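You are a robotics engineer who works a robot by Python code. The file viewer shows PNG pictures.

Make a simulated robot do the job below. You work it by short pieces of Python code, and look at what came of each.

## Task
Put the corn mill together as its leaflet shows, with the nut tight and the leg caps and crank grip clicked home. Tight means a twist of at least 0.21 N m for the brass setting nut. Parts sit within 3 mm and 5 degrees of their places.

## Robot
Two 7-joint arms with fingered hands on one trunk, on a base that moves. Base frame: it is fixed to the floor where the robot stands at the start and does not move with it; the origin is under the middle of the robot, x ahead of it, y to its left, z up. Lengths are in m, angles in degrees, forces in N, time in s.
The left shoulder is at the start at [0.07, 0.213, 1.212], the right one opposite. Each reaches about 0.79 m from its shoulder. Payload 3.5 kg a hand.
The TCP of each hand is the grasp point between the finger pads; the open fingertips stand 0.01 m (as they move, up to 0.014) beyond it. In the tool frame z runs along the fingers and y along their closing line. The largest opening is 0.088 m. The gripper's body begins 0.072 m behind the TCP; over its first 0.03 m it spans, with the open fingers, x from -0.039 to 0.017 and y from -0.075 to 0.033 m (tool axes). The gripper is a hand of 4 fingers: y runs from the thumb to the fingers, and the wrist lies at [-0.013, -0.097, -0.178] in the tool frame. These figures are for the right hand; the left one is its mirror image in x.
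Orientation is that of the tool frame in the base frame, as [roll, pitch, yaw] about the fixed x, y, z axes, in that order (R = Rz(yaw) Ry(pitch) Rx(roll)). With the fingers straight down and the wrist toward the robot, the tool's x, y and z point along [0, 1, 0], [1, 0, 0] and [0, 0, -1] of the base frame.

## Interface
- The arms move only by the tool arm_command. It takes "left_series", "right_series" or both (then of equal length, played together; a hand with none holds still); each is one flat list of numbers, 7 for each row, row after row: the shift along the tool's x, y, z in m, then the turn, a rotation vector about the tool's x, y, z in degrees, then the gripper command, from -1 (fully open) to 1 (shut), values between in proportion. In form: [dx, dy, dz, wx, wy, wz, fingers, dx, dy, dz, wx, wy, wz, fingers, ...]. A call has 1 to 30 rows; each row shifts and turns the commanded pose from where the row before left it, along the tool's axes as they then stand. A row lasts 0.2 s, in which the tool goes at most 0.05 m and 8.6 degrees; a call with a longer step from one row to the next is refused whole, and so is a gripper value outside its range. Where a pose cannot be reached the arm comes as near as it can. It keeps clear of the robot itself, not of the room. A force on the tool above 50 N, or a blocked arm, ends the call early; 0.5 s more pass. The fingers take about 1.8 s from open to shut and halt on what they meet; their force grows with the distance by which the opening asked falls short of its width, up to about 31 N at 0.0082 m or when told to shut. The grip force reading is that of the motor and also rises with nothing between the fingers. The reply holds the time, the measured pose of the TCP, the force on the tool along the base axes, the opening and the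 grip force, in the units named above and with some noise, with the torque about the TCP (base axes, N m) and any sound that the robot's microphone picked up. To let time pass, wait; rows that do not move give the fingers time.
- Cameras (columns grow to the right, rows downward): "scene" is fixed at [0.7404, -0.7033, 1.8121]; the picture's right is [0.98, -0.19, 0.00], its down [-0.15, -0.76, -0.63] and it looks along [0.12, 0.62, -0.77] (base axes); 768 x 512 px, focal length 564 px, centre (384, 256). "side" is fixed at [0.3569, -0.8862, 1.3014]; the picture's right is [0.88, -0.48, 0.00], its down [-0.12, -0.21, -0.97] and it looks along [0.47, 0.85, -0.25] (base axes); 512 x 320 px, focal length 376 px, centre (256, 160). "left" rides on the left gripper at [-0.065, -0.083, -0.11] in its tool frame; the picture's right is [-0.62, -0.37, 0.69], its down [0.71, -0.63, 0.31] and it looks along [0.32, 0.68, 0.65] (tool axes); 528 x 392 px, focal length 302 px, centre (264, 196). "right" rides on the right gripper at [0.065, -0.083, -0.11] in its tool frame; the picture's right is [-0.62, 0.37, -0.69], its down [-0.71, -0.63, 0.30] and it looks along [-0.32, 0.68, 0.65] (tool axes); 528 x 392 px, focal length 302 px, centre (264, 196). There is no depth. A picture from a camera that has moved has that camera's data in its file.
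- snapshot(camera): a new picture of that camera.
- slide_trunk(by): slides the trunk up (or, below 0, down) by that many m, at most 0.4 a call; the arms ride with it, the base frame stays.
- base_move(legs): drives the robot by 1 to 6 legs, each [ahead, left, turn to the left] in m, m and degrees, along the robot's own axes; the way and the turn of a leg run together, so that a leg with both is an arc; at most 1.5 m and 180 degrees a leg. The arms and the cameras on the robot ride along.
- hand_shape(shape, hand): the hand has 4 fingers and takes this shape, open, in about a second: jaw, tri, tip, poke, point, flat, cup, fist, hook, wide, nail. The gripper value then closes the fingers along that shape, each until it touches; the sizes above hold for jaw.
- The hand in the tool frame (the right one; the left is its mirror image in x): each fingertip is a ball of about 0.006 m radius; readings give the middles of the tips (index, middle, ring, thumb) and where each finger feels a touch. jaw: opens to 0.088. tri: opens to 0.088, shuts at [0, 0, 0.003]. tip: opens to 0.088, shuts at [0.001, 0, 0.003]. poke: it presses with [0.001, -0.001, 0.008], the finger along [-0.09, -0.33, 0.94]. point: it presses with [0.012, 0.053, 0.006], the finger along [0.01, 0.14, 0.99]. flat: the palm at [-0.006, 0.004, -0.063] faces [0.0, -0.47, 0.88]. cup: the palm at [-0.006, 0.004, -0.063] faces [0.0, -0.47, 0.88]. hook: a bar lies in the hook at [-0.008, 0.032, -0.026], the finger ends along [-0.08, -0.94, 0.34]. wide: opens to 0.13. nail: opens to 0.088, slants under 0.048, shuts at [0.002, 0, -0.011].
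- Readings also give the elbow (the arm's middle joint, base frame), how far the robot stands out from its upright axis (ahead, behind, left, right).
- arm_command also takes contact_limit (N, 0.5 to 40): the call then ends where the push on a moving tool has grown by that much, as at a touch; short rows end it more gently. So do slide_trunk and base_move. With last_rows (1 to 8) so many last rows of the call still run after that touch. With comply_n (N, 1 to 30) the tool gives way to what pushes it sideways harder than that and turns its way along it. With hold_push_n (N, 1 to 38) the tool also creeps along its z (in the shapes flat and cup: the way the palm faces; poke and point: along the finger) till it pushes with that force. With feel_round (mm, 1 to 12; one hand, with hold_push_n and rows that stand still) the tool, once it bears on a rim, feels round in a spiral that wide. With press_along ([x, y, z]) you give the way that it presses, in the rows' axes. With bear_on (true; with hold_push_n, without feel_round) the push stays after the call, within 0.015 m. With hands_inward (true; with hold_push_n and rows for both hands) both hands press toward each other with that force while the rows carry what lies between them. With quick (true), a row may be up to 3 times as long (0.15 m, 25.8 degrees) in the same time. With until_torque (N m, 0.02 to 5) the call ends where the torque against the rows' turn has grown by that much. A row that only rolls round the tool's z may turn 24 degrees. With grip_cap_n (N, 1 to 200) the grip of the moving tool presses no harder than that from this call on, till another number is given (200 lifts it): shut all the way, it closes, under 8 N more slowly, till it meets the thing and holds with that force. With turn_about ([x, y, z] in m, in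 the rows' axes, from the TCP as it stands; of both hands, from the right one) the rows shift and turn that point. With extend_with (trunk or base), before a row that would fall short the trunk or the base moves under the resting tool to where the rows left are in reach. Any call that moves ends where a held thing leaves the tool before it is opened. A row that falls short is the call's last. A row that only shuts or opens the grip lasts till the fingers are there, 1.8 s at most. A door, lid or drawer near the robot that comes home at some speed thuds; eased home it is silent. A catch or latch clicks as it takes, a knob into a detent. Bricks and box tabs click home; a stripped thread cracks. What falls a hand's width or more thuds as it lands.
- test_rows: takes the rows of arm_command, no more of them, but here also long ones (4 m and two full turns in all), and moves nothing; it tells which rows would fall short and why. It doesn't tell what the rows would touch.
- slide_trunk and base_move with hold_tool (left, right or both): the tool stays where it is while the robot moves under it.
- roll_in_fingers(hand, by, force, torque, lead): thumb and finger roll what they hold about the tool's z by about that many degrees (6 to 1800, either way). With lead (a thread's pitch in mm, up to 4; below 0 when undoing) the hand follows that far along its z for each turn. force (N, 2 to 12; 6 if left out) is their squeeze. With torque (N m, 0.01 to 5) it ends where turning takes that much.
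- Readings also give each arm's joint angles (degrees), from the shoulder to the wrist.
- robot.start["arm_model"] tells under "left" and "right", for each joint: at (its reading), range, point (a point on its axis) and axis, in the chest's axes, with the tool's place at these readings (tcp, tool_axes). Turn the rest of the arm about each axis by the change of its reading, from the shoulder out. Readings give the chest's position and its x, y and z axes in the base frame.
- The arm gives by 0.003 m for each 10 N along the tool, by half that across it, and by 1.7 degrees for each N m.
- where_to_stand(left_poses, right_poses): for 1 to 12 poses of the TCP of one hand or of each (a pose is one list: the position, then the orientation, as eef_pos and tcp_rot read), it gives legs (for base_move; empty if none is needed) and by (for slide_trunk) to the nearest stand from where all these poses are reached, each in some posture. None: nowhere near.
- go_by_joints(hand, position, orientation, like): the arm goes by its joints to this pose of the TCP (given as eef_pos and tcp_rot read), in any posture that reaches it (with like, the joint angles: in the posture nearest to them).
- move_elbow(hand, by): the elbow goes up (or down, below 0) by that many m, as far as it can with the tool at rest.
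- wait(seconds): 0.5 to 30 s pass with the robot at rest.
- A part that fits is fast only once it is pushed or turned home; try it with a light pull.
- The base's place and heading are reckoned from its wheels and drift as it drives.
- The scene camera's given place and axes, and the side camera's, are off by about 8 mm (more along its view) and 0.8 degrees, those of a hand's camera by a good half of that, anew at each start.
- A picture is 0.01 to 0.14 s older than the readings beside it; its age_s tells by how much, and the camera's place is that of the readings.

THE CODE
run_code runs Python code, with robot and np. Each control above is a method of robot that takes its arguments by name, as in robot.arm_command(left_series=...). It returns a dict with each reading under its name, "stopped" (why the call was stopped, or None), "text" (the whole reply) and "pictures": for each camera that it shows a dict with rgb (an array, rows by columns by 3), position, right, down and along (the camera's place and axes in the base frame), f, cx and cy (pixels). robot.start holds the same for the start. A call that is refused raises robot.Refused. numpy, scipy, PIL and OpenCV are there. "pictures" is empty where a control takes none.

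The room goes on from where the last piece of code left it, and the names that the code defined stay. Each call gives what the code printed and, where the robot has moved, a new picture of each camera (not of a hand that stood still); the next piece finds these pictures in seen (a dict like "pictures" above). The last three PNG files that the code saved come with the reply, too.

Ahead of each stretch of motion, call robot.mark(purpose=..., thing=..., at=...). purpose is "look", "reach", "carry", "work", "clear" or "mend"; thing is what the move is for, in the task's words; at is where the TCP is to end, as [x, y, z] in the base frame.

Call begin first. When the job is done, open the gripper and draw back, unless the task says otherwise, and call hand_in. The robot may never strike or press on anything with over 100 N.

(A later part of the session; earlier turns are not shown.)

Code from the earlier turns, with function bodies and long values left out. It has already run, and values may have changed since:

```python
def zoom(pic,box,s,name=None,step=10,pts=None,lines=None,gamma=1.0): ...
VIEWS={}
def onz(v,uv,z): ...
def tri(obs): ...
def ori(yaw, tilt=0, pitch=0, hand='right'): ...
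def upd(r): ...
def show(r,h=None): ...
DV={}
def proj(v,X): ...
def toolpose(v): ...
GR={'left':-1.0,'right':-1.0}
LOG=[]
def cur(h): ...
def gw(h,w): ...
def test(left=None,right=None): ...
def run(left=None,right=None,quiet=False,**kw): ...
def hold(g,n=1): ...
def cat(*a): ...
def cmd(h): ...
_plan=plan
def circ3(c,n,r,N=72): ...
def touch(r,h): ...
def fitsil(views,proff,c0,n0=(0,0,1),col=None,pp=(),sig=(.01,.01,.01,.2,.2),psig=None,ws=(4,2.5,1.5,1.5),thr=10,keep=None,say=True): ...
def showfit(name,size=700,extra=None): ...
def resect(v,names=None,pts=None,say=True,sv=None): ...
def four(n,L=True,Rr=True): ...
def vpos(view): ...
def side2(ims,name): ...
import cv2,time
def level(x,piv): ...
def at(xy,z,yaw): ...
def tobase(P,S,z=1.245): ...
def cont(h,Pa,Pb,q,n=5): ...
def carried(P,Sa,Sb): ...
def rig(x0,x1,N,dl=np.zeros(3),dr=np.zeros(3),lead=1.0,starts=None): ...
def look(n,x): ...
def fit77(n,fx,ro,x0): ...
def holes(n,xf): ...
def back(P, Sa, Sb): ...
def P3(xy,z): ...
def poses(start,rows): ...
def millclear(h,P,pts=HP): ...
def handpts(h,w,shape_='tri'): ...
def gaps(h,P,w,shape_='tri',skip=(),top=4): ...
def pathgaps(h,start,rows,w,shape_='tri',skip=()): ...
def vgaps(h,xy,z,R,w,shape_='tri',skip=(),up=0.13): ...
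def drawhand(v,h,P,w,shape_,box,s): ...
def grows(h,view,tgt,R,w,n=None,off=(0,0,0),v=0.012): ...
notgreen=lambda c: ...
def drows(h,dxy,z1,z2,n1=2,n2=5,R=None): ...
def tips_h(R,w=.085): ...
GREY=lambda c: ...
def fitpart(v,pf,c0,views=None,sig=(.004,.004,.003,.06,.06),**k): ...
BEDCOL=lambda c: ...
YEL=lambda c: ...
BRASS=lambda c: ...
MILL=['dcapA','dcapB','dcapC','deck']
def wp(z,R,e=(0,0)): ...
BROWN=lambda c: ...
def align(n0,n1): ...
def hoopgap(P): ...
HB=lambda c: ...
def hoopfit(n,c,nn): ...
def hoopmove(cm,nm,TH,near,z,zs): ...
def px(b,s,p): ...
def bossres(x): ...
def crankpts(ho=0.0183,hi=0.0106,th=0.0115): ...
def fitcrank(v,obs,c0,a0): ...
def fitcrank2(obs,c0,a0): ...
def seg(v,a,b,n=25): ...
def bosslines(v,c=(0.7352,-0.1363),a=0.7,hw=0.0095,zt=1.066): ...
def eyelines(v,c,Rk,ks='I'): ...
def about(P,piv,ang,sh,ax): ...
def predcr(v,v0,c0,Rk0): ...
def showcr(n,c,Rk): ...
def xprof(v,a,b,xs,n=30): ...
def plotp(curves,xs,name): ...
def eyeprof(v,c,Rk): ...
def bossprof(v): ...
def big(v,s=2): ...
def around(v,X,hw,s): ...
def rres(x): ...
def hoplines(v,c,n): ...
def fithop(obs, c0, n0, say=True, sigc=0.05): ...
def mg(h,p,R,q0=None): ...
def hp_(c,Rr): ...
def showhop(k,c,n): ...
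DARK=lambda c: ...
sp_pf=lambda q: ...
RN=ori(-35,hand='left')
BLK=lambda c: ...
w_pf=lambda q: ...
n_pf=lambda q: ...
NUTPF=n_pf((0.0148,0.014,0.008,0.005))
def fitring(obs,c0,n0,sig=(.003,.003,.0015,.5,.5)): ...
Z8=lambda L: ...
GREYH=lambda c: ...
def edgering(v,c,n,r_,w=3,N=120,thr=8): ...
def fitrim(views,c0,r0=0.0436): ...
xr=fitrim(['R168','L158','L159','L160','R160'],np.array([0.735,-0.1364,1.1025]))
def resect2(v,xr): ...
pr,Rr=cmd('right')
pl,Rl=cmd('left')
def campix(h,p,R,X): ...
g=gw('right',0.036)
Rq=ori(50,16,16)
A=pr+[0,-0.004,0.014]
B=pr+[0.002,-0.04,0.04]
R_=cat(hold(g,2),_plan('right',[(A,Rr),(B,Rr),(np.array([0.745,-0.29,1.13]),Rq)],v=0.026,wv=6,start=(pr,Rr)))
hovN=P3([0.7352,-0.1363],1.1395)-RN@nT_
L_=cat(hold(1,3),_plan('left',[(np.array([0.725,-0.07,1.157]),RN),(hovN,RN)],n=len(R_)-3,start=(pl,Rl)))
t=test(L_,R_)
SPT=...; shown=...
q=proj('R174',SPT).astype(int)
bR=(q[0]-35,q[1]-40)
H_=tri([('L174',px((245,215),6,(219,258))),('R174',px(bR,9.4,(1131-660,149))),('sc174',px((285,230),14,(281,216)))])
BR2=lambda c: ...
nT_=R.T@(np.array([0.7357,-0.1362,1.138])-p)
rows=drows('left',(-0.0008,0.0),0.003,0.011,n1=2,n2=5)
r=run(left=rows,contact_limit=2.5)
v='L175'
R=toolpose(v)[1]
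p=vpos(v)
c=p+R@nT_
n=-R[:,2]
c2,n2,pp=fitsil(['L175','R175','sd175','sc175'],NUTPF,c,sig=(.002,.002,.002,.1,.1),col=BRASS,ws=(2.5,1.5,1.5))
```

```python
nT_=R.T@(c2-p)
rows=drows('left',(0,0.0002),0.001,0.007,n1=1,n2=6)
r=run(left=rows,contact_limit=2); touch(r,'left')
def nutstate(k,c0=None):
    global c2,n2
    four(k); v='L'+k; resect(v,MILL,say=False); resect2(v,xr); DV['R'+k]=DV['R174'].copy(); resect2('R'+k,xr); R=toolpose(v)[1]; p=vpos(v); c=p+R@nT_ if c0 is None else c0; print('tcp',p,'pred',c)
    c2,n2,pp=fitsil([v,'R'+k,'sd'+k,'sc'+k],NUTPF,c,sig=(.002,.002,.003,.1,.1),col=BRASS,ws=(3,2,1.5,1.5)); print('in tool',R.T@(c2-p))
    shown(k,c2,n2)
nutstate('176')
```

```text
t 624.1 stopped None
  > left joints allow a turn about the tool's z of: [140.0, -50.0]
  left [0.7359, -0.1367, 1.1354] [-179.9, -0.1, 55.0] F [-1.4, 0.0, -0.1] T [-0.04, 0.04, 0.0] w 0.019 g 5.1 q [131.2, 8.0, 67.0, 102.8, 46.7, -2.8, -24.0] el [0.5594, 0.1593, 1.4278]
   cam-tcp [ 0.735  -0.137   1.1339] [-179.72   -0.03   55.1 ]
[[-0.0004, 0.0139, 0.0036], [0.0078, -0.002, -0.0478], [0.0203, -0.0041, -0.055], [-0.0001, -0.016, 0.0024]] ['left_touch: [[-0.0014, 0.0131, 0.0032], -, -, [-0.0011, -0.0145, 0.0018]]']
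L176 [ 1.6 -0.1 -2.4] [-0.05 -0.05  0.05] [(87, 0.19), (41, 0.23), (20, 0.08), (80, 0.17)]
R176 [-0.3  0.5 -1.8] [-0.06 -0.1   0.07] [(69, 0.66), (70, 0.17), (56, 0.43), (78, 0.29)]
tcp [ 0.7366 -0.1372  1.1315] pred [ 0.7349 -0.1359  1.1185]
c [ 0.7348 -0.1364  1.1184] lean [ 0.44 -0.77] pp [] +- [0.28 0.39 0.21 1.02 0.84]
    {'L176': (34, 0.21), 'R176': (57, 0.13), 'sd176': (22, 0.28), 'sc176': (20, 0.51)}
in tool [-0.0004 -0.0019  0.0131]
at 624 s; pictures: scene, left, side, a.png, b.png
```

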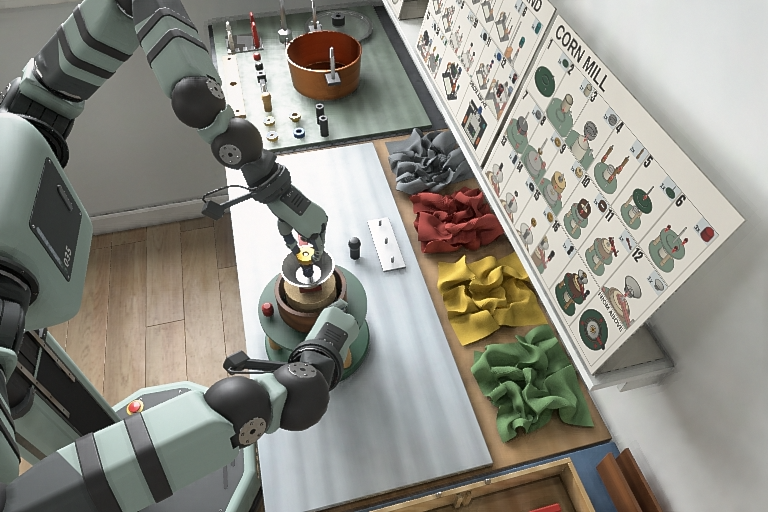

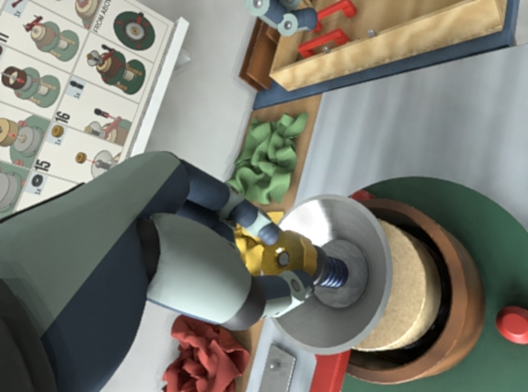

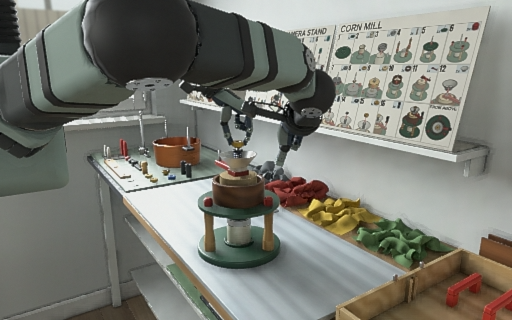

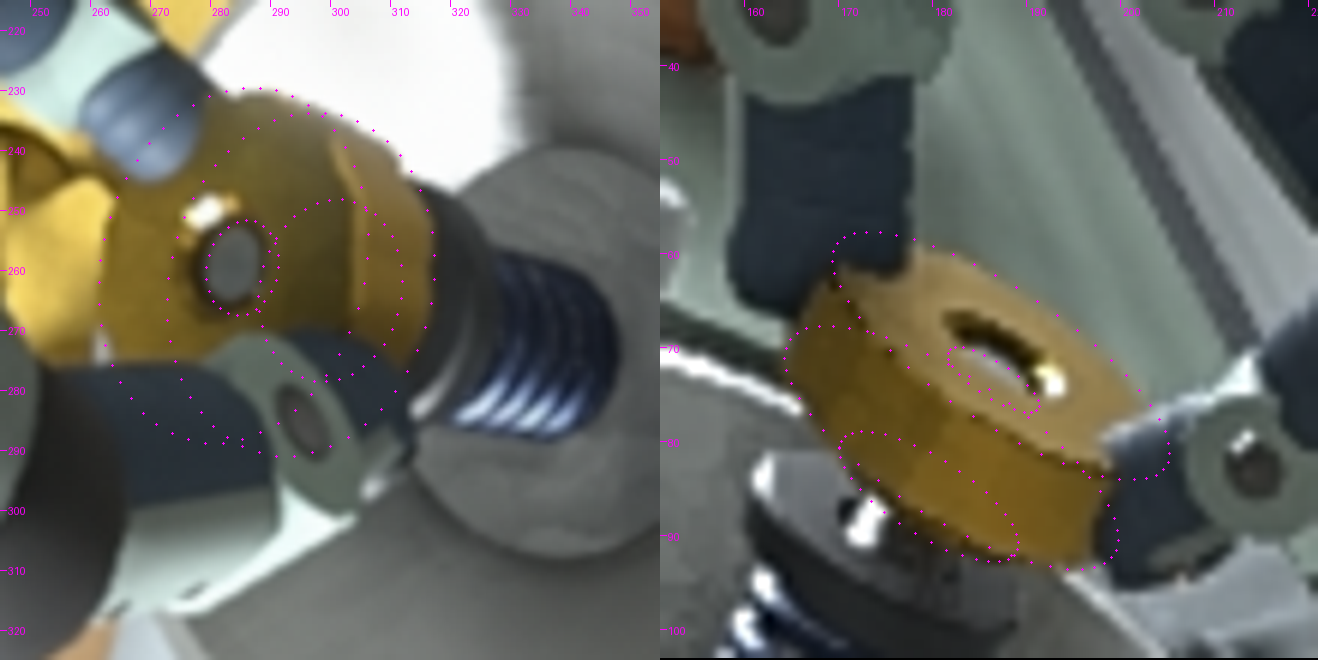

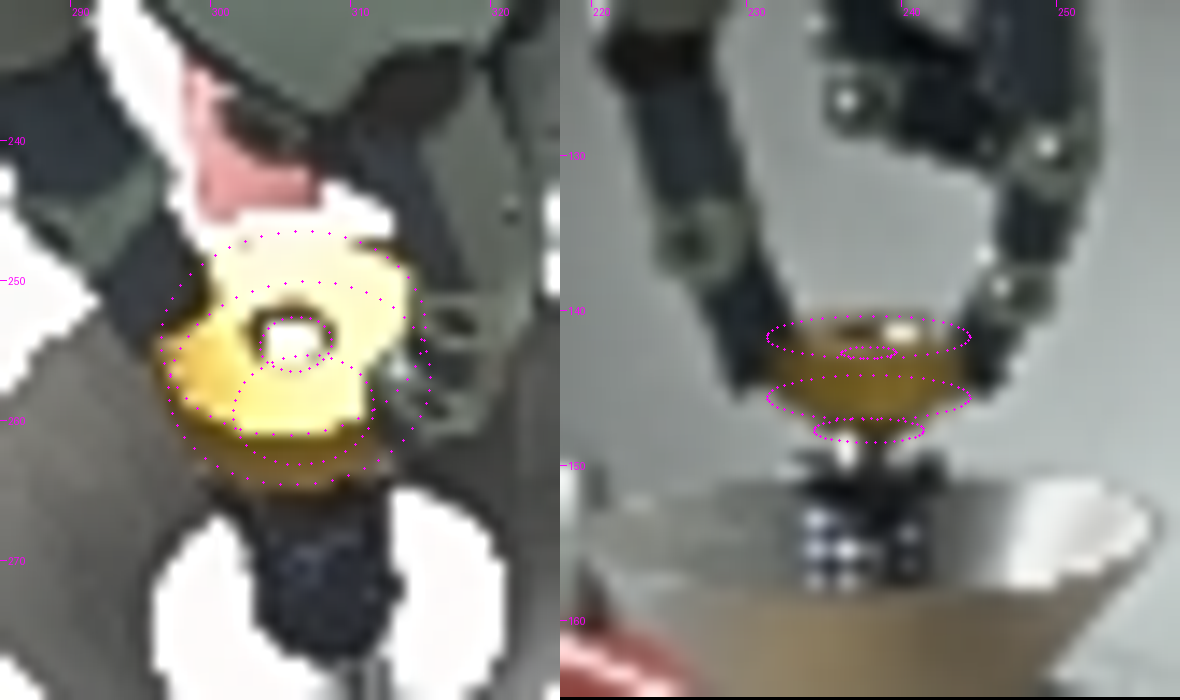

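```python
nT_=toolpose('L176')[1].T@(c2-vpos('L176'))
d=cmd('left')[1]@np.array([-0.0002,-0.0005,0])
rows=drows('left',(d[0],d[1]),0.001,0.006,n1=1,n2=6)
r=run(left=rows,contact_limit=2); touch(r,'left')
nutstate('177')
```

```text
t 625.4 stopped stopped in row 4 (left hand): the force on the tool changed by as much as was asked; the commanded pose now lies on the row's line, as far along as the tool got
  > left joints allow a turn about the tool's z of: [140.0, -50.0]
  > stopped in row 4 (left hand): the force on the tool changed by as much as was asked; the commanded pose now lies on the row's line, as far along as the tool got
  left [0.7359, -0.1367, 1.135] [-179.9, -0.2, 55.0] F [-1.1, 0.1, 1.0] T [-0.05, 0.01, -0.02] w 0.0199 g 5.1 q [131.2, 7.9, 66.9, 102.8, 46.7, -2.7, -24.0] el [0.5594, 0.1593, 1.4278]
   cam-tcp [ 0.735  -0.1371  1.1335] [-179.74   -0.05   55.08]
[[-0.0004, 0.0139, 0.0036], [0.0078, -0.002, -0.0478], [0.0203, -0.0041, -0.055], [-0.001, -0.0163, 0.0018]] ['left_touch: [[-0.0013, 0.0125, 0.0034], -, -, [-0.0008, -0.0147, 0.0024]]']
L177 [ 1.7 -0.  -2.5] [-0.06 -0.05  0.05] [(90, 0.18), (40, 0.2), (20, 0.23), (81, 0.15)]
R177 [-0.2  0.4 -1.6] [-0.07 -0.1   0.08] [(81, 0.66), (70, 0.22), (57, 0.48), (74, 0.22)]
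tcp [ 0.7367 -0.1371  1.131 ] pred [ 0.7349 -0.1363  1.118 ]
c [ 0.7347 -0.1365  1.1186] lean [ 0.51 -0.54] pp [] +- [0.27 0.39 0.22 1.   0.87]
    {'L177': (33, 0.3), 'R177': (63, 0.16), 'sd177': (23, 0.3), 'sc177': (19, 0.58)}
in tool [-0.0007 -0.0019  0.0124]
at 625 s; pictures: scene, side, a.png, b.png
```

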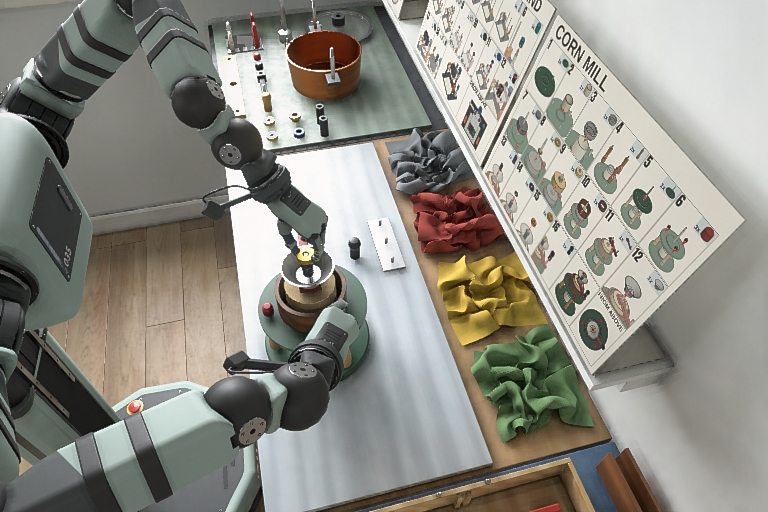

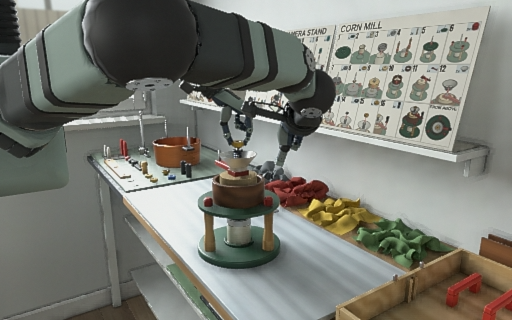

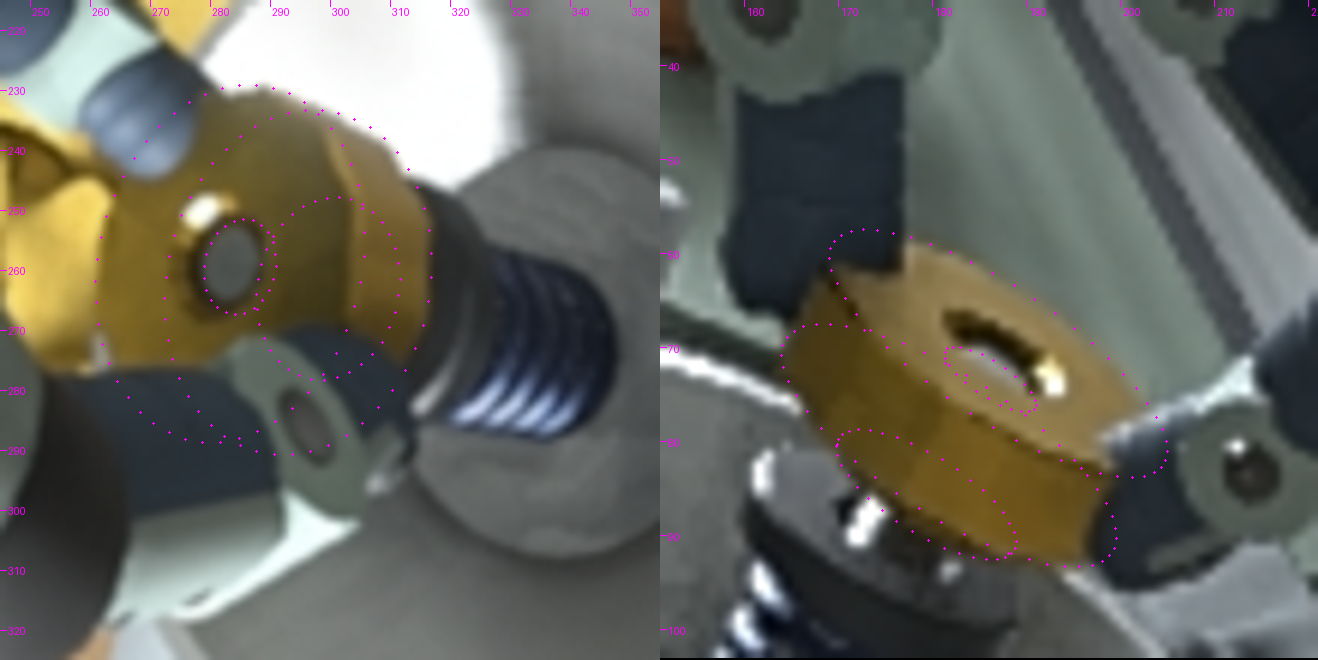

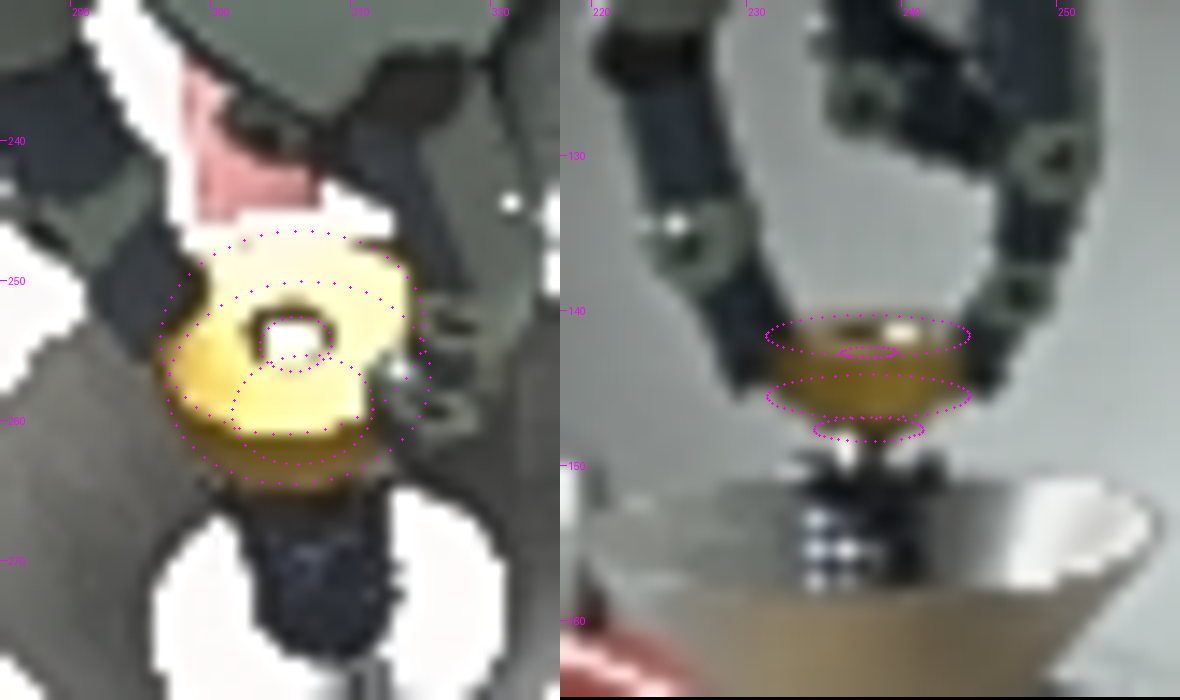

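```python
robot.mark(purpose='work',thing='brass setting nut',at=[0.735,-0.1367,1.129])
r=upd(robot.roll_in_fingers(hand='left',by=360,force=6,torque=0.25,lead=2.5)); LOG.append({k:v for k,v in r.items() if k!='pictures'}); show(r,'left'); print(r['left_fingertips'])
nutstate('178',c2-[0,0,0.002])
```

```text
t 653.6 stopped None
  > fingers rolled: 359.0
  > strokes: 14
  left [0.735, -0.1369, 1.1313] [-179.9, -0.1, 55.0] F [0.6, 0.3, -0.4] T [-0.04, -0.03, 0.0] w 0.0316 g 0.1 q [131.0, 7.9, 66.8, 103.1, 46.6, -2.3, -23.8] el [0.5585, 0.1639, 1.4316]
[[-0.0003, 0.0193, 0.0034], [0.007, -0.0029, -0.0431], [0.0203, -0.0053, -0.0485], [-0.0007, -0.0215, 0.0023]]
L178 [ 1.4 -1.3 -2.7] [-0.03 -0.    0.01] [(91, 0.17), (38, 0.31), (20, 0.24), (80, 0.11)]
R178 [-0.1  0.8 -1.1] [-0.1  -0.01  0.05] [(80, 0.48), (73, 0.54), (52, 0.56), (82, 0.17)]
tcp [ 0.7361 -0.1374  1.1285] pred [ 0.7347 -0.1365  1.1166]
c [ 0.7348 -0.1364  1.1173] lean [-0.49 -0.66] pp [] +- [0.2  0.17 0.13 0.75 0.71]
    {'L178': (65, 0.33), 'R178': (82, 0.19), 'sd178': (17, 0.28), 'sc178': (11, 0.52)}
in tool [ 0.     -0.0017  0.0112]
at 654 s; pictures: scene, left, side, a.png, b.png
```

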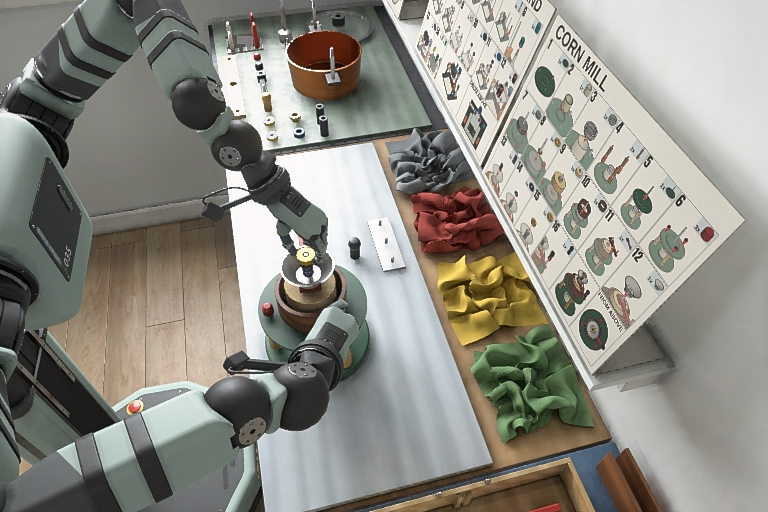

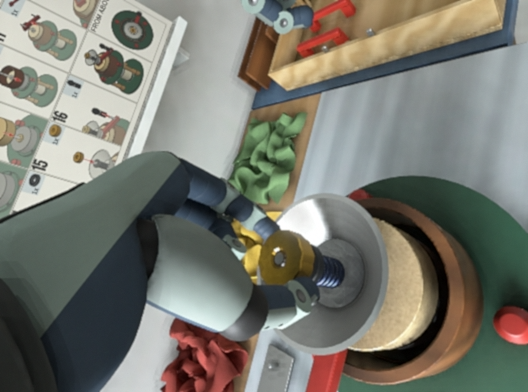

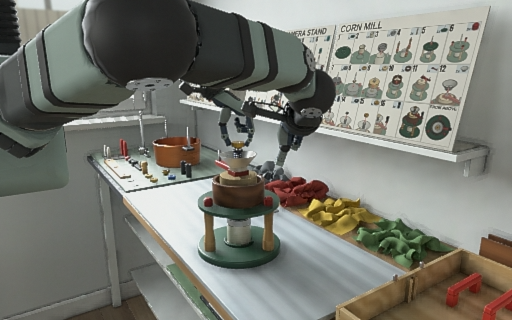

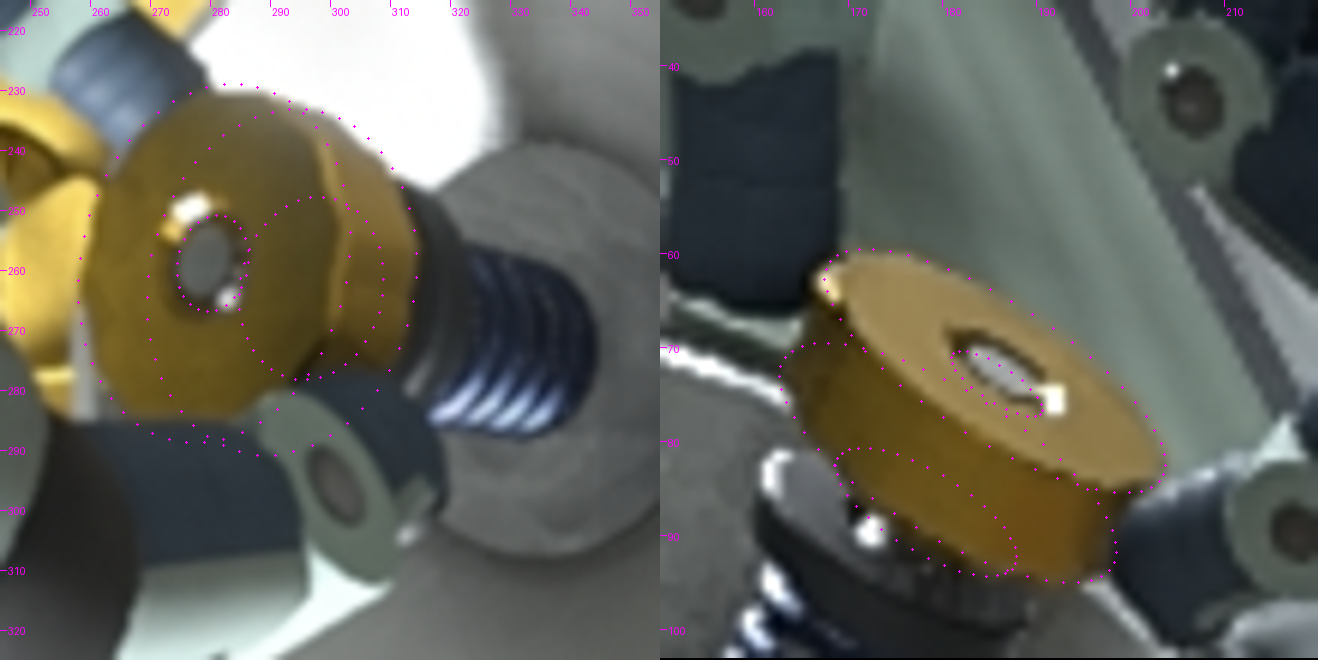

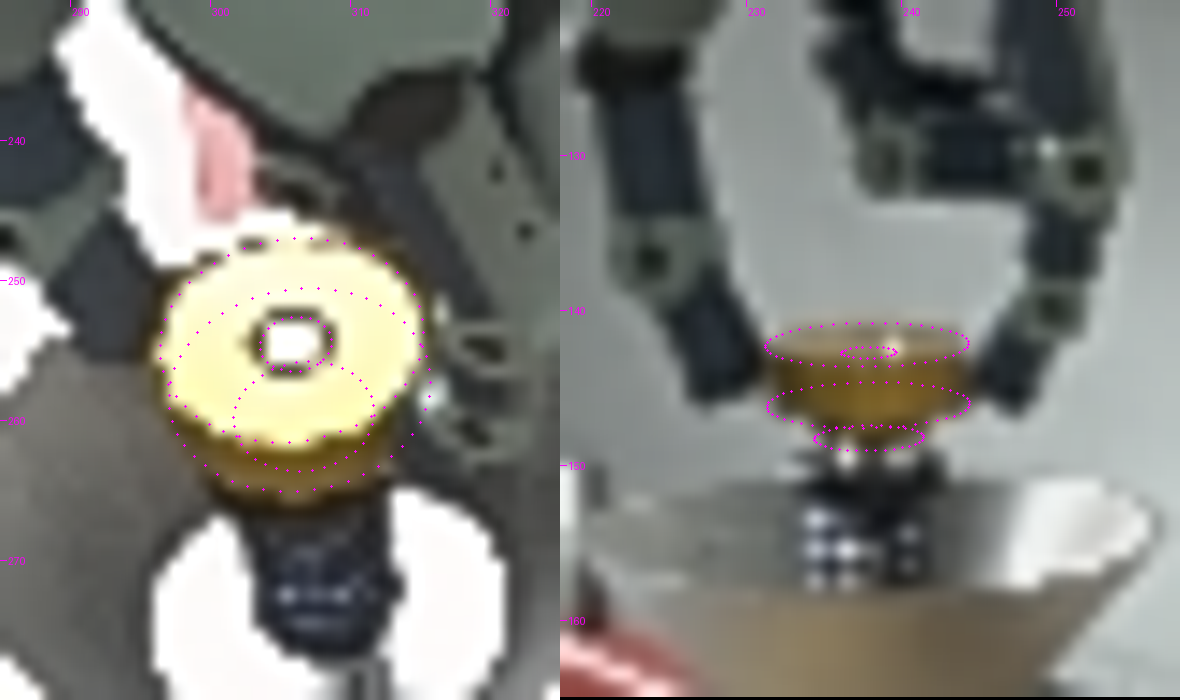

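```python
r=upd(robot.roll_in_fingers(hand='left',by=780,force=6,torque=0.26,lead=1.3)); LOG.append({k:v for k,v in r.items() if k!='pictures'}); show(r,'left'); print(r['left_fingertips'])
nutstate('179',c2-[0,0,0.0025])
```

```text
t 703.3 stopped None
  > fingers rolled: 779.0
  > strokes: 24
  left [0.7352, -0.1384, 1.1299] [-179.9, -0.1, 55.0] F [0.1, -0.3, 0.1] T [0.0, 0.01, -0.02] w 0.0295 g 0.1 q [130.7, 7.8, 66.6, 103.2, 46.4, -1.9, -23.8] el [0.56, 0.1623, 1.4266]
[[0.0002, 0.0214, 0.0035], [0.0069, -0.0027, -0.0412], [0.0213, -0.0056, -0.048], [0.0, -0.0232, 0.0029]]
L179 [ 2.2 -0.4 -2.7] [-0.16 -0.01  0.11] [(93, 0.28), (41, 0.41), (19, 0.34), (82, 0.08)]
R179 [-0.2  0.8 -1.7] [-0.07 -0.05  0.07] [(78, 0.48), (70, 0.34), (55, 0.43), (80, 0.25)]
tcp [ 0.7361 -0.137   1.126 ] pred [ 0.7348 -0.1364  1.1148]
c [ 0.7354 -0.1358  1.1136] lean [-0.43 -0.92] pp [] +- [0.2  0.2  0.16 0.68 0.96]
    {'L179': (84, 0.29), 'R179': (72, 0.37), 'sd179': (20, 0.4), 'sc179': (11, 0.7)}
in tool [ 0.0006 -0.0012  0.0124]
at 703 s; pictures: scene, side, a.png, b.png
```

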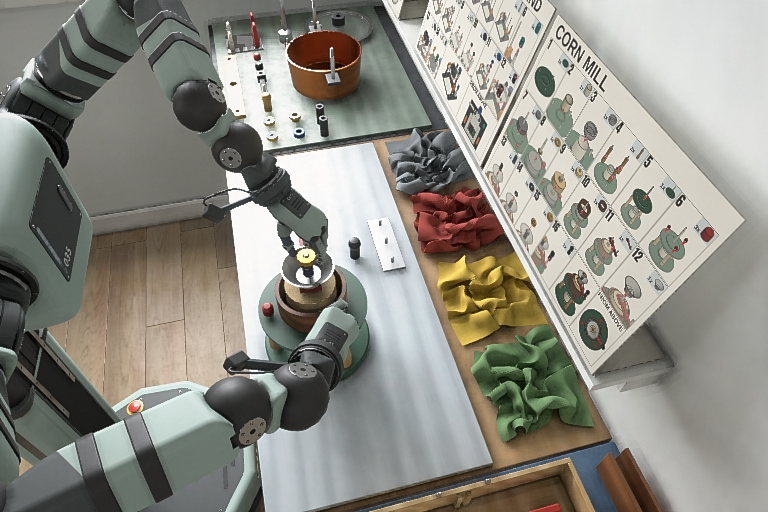

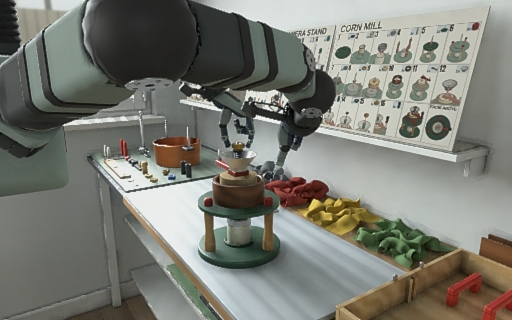

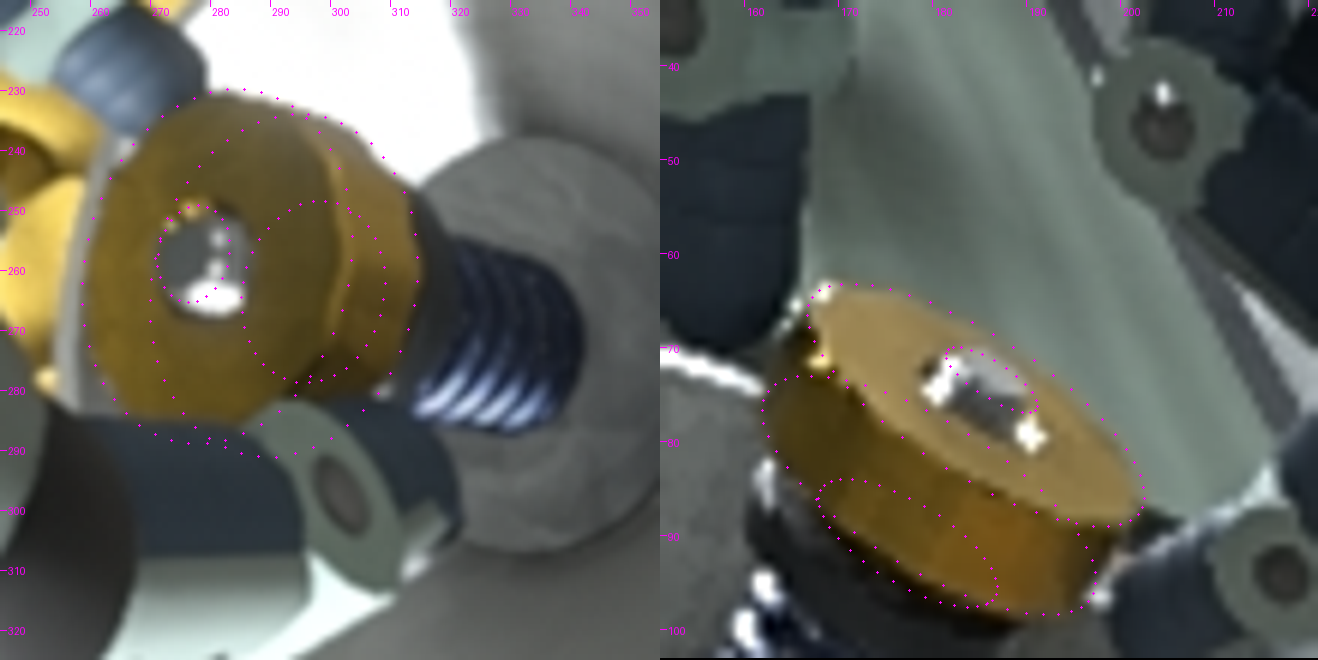

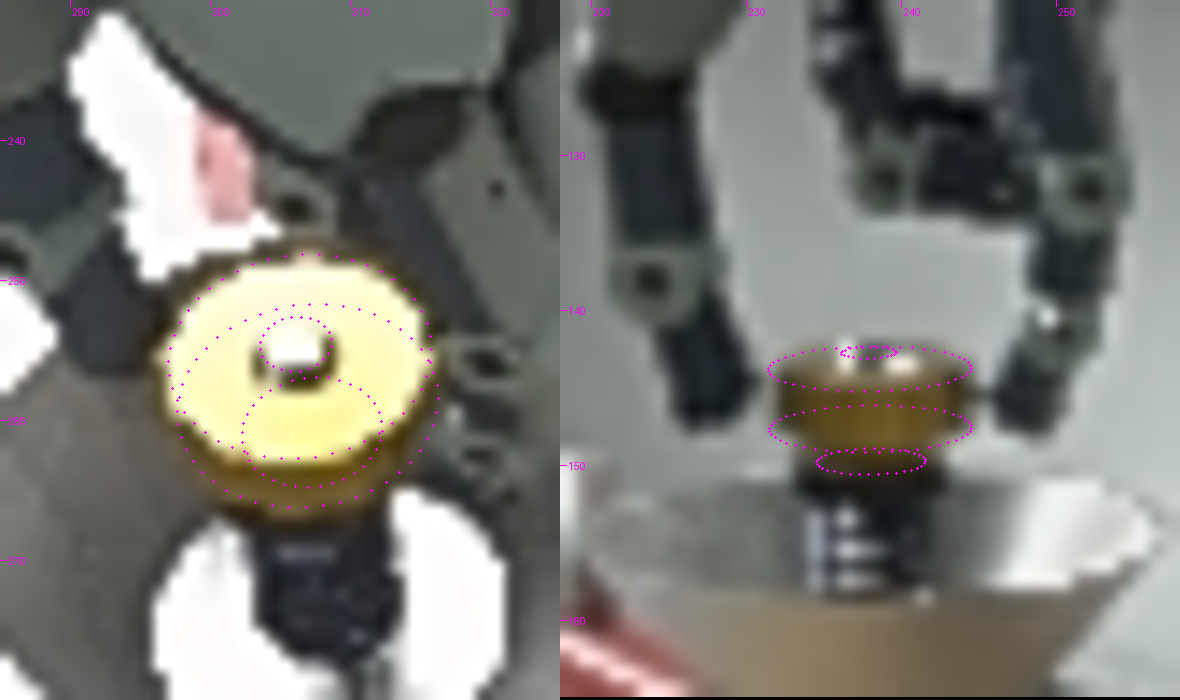

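```python
r=upd(robot.roll_in_fingers(hand='left',by=540,force=7,torque=0.26,lead=1.7)); LOG.append({k:v for k,v in r.items() if k!='pictures'}); show(r,'left'); print(r['left_fingertips'])
nutstate('180',c2-[0,0,0.001])
```

```text
t 758.1 stopped the twist at the wrist rose to the torque asked for
  > fingers rolled: 98.0
  > strokes: 3
  > stopped: the twist at the wrist rose to the torque asked for
  left [0.7329, -0.1432, 1.1301] [-179.7, 0.4, 76.0] F [-0.1, -0.1, 0.4] T [0.01, -0.01, 0.02] w 0.0446 g 0.0 q [136.4, -2.3, 64.3, 101.4, 54.0, -3.2, 2.4] el [0.5381, 0.1097, 1.45]
[[-0.0008, 0.0277, 0.0028], [0.0072, -0.0032, -0.0406], [0.0209, -0.0053, -0.0466], [-0.0002, -0.0288, 0.0033]]
L180 [-0.9 -0.7 -1.4] [-0.34  0.   -0.  ] [(89, 0.43), (78, 0.43), (30, 0.57), (98, 0.31)]
R180 [-0.1 -0.4 -1.8] [-0.08  0.07 -0.01] [(63, 0.63), (66, 0.14), (62, 0.58), (82, 0.25)]
tcp [ 0.732  -0.1424  1.1272] pred [ 0.7354 -0.1358  1.1126]
c [ 0.7364 -0.1348  1.1126] lean [-0.82 -2.39] pp [] +- [0.2  0.2  0.17 0.68 0.77]
    {'L180': (124, 0.31), 'R180': (65, 0.23), 'sd180': (18, 0.25), 'sc180': (13, 0.24)}
in tool [0.0085 0.0025 0.0145]
at 758 s; pictures: scene, left, side, a.png, b.png
```

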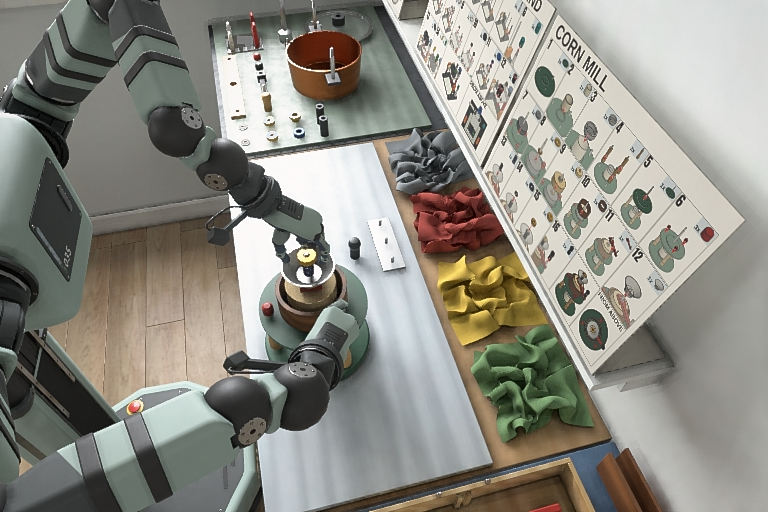

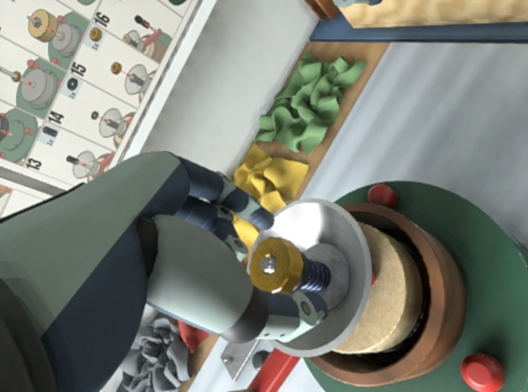

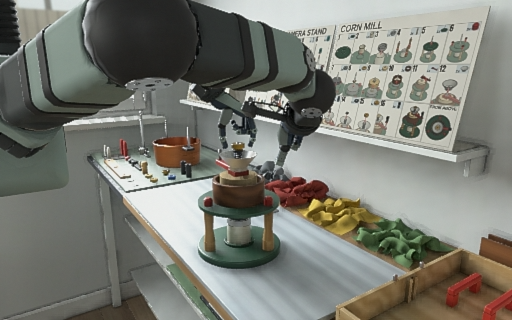

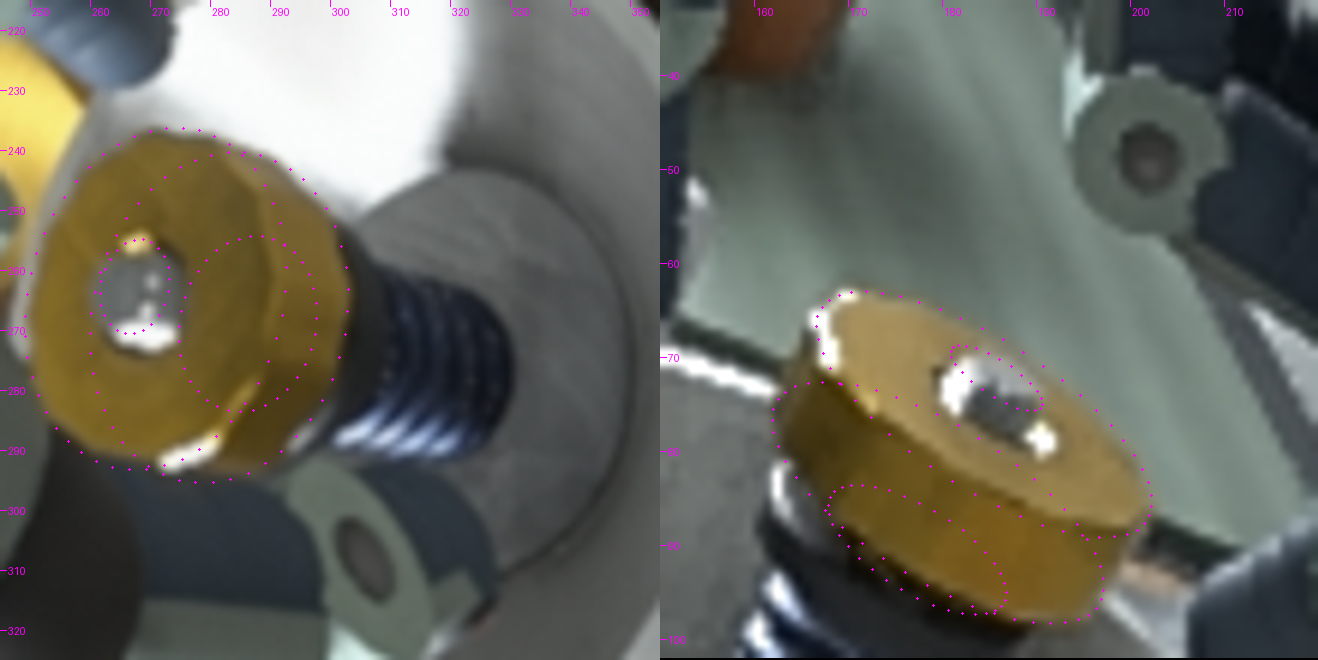

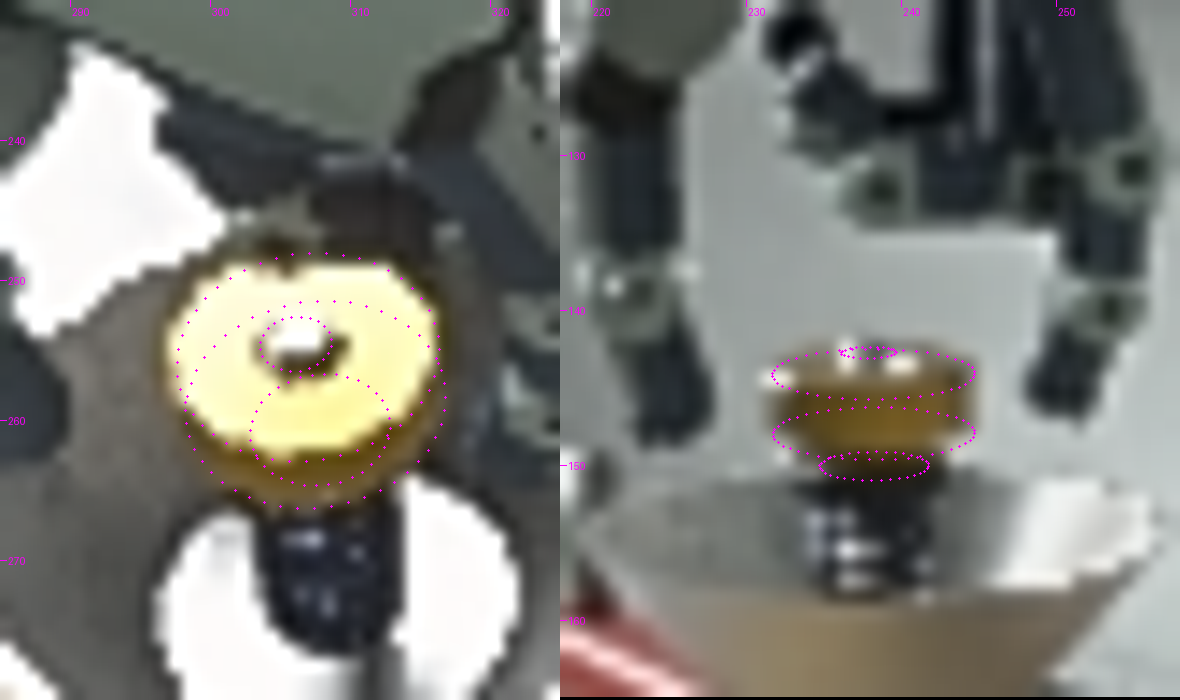

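```python
def flow(a,b,box):
    A=cv2.cvtColor(VIEWS[a]['rgb'].astype(np.float32),cv2.COLOR_RGB2GRAY)[box[1]:box[3],box[0]:box[2]]; B=cv2.cvtColor(VIEWS[b]['rgb'].astype(np.float32),cv2.COLOR_RGB2GRAY)[box[1]:box[3],box[0]:box[2]]
    W=np.eye(2,3,dtype=np.float32)
    try: _,W=cv2.findTransformECC(A,B,W,cv2.MOTION_TRANSLATION,(3,100,1e-6),None,3)
    except Exception as e: return None
    return np.round(W[:,2],2)
for nm,box in dict(capB=(258,298,278,320),hoopL=(272,280,292,315),baseL=(260,325,285,350),deckR=(345,280,372,310)).items(): print('scene',nm,flow('sc177','sc180',box),flow('sc177','sc179',box))
for nm,box in dict(capB=(200,193,218,212),capC=(260,193,278,212),base=(195,235,282,270),hoop=(210,178,266,205)).items(): print('side',nm,flow('sd177','sd180',box))
for nm,box in dict(capB=(10,148,50,188),capC=(160,222,198,260),bg=(0,0,110,50),cloth=(215,130,290,195)).items(): print('R',nm,flow('R177','R180',box))
side2([zoom(VIEWS['R177'],(0,20,260,340),2.6),zoom(VIEWS['R180'],(0,20,260,340),2.6)],'a.png')
v='L180'; DV[v]=np.zeros(6); c3,n3=fitpart(v,NUTPF,c2+vpos(v)-np.array([0.732,-0.1424,1.1272]),sig=(.003,.003,.0005,.01,.01),col=BRASS)
print(r['text'])
```

```text
scene capB [ 0.02 -0.39] [ 0.06 -0.05]
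scene hoopL [ 0.52 -0.91] [0.16 0.12]
scene baseL [ 0.07 -1.3 ] [-0.02 -0.15]
scene deckR [ 0.61 -0.14] [0.18 0.43]
side capB [ 0.15 -0.22]
side capC [-0.11 -0.06]
side base [ 0.01 -0.02]
side hoop [ 0.14 -0.11]
R capB [ 0.03 -0.28]
R capC [-0.57 -0.43]
R bg [-0.04 -0.01]
R cloth [-0.04  0.  ]
c [ 0.7372 -0.1338  1.1145] lean [-0.47 -0.35] pp [] +- [0.37 0.21 0.39 0.49 0.53]
    {'L180': (126, 0.38)}
   in tool [0.0088 0.0023 0.0141] [-0.0154 -0.0111 -0.9998]
t: 758.1
left_eef_pos: [0.7329, -0.1432, 1.1301]
left_tcp_rot: [-179.7, 0.4, 76.0]
left_wrist_force: [-0.1, -0.1, 0.4]
left_wrist_torque: [0.01, -0.01, 0.02]
left_width: 0.0446
left_finger_force: 0.0
left_shape: tip
left_fingertips: [[-0.0008, 0.0277, 0.0028], [0.0072, -0.0032, -0.0406], [0.0209, -0.0053, -0.0466], [-0.0002, -0.0288, 0.0033]]
left_joint angles: [136.4, -2.3, 64.3, 101.4, 54.0, -3.2, 2.4]
left_elbow: [0.5381, 0.1097, 1.45]
right_eef_pos: [0.7444, -0.2925, 1.1294]
right_tcp_rot: [163.4, -15.6, 144.5]
right_wrist_force: [-0.6, 0.1, 0.3]
right_wrist_torque: [0.0, -0.02, -0.02]
right_width: 0.0372
right_finger_force: 0.0
right_shape: nail
right_fingertips: [[0.0015, 0.0233, -0.0116], [-0.0072, -0.0028, -0.0399], [-0.0213, -0.0064, -0.0458], [0.0015, -0.0253, -0.0112]]
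right_joint angles: [137.4, 66.3, 40.0, 104.6, 22.8, -36.3, -77.6]
right_elbow: [0.4366, -0.5417, 1.331]
trunk travel left (down, up): [-0.807, 0.033]
robot x, y, heading: [0.2569, -0.0657, 0.2]
stands out: [0.538, 0.265, 0.271, 0.551]
chest position: [0.2613, -0.0685, 1.2435]
chest axes: [[1.0, -0.0007, -0.0029], [0.0007, 1.0, 0.0017], [0.0029, -0.0017, 1.0]]
fingers rolled: 98.0
strokes: 3
stopped: the twist at the wrist rose to the torque asked for
at 758 s; pictures: a.png
```

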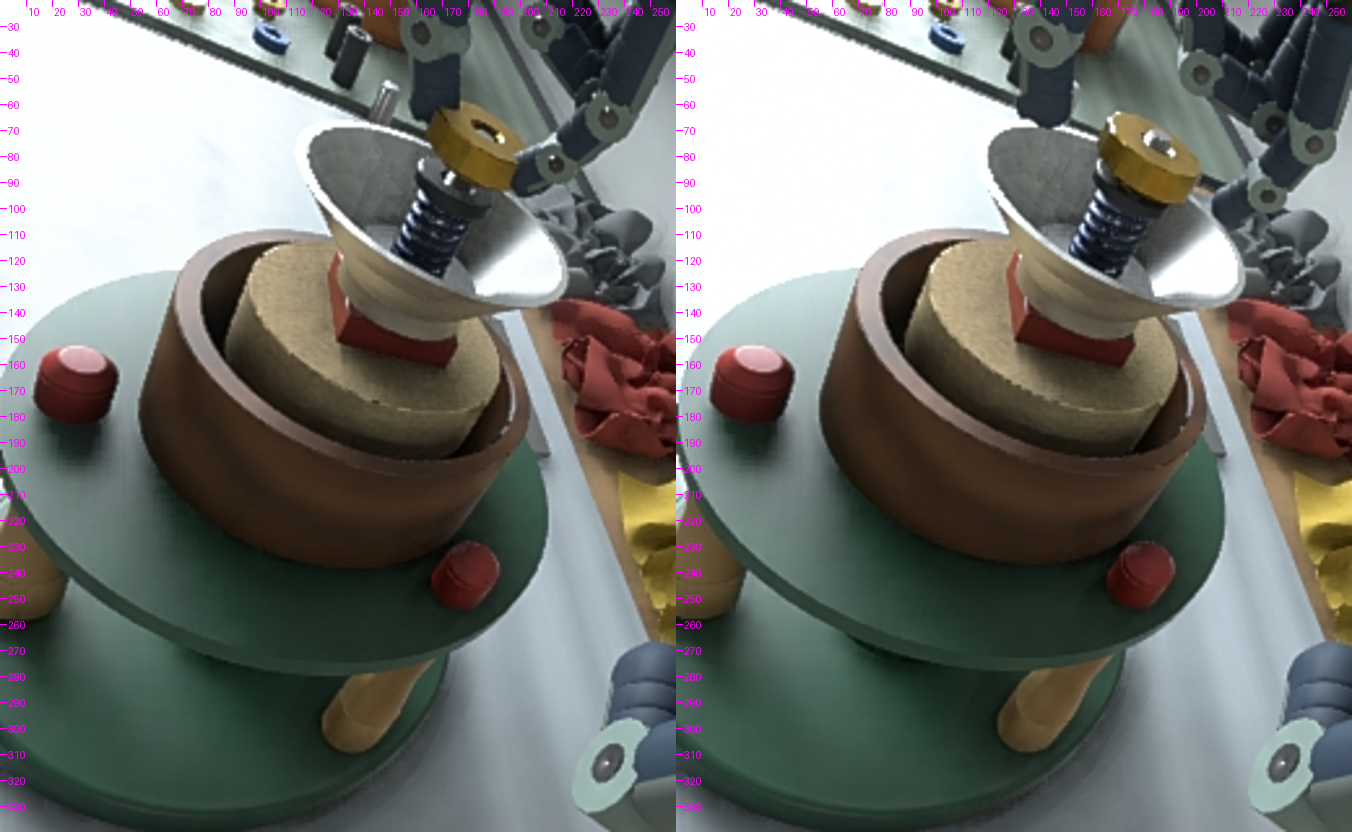

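```python
import inspect
print(cur('left'), cmd('left'))
print(GR)
```

```text
(array([ 0.7329, -0.1417,  1.1286]), array([[ 0.2395,  0.9709, -0.0062],
       [ 0.9709, -0.2396, -0.0062],
       [-0.0075, -0.0045, -1.    ]])) (array([ 0.7318, -0.1427,  1.13  ]), array([[ 0.2438,  0.9698, -0.0058],
       [ 0.9698, -0.2438, -0.0037],
       [-0.005 , -0.0047, -1.    ]]))
{'left': 1.0, 'right': 0.18181818181818188}
at 758 s; pictures: scene, side
```

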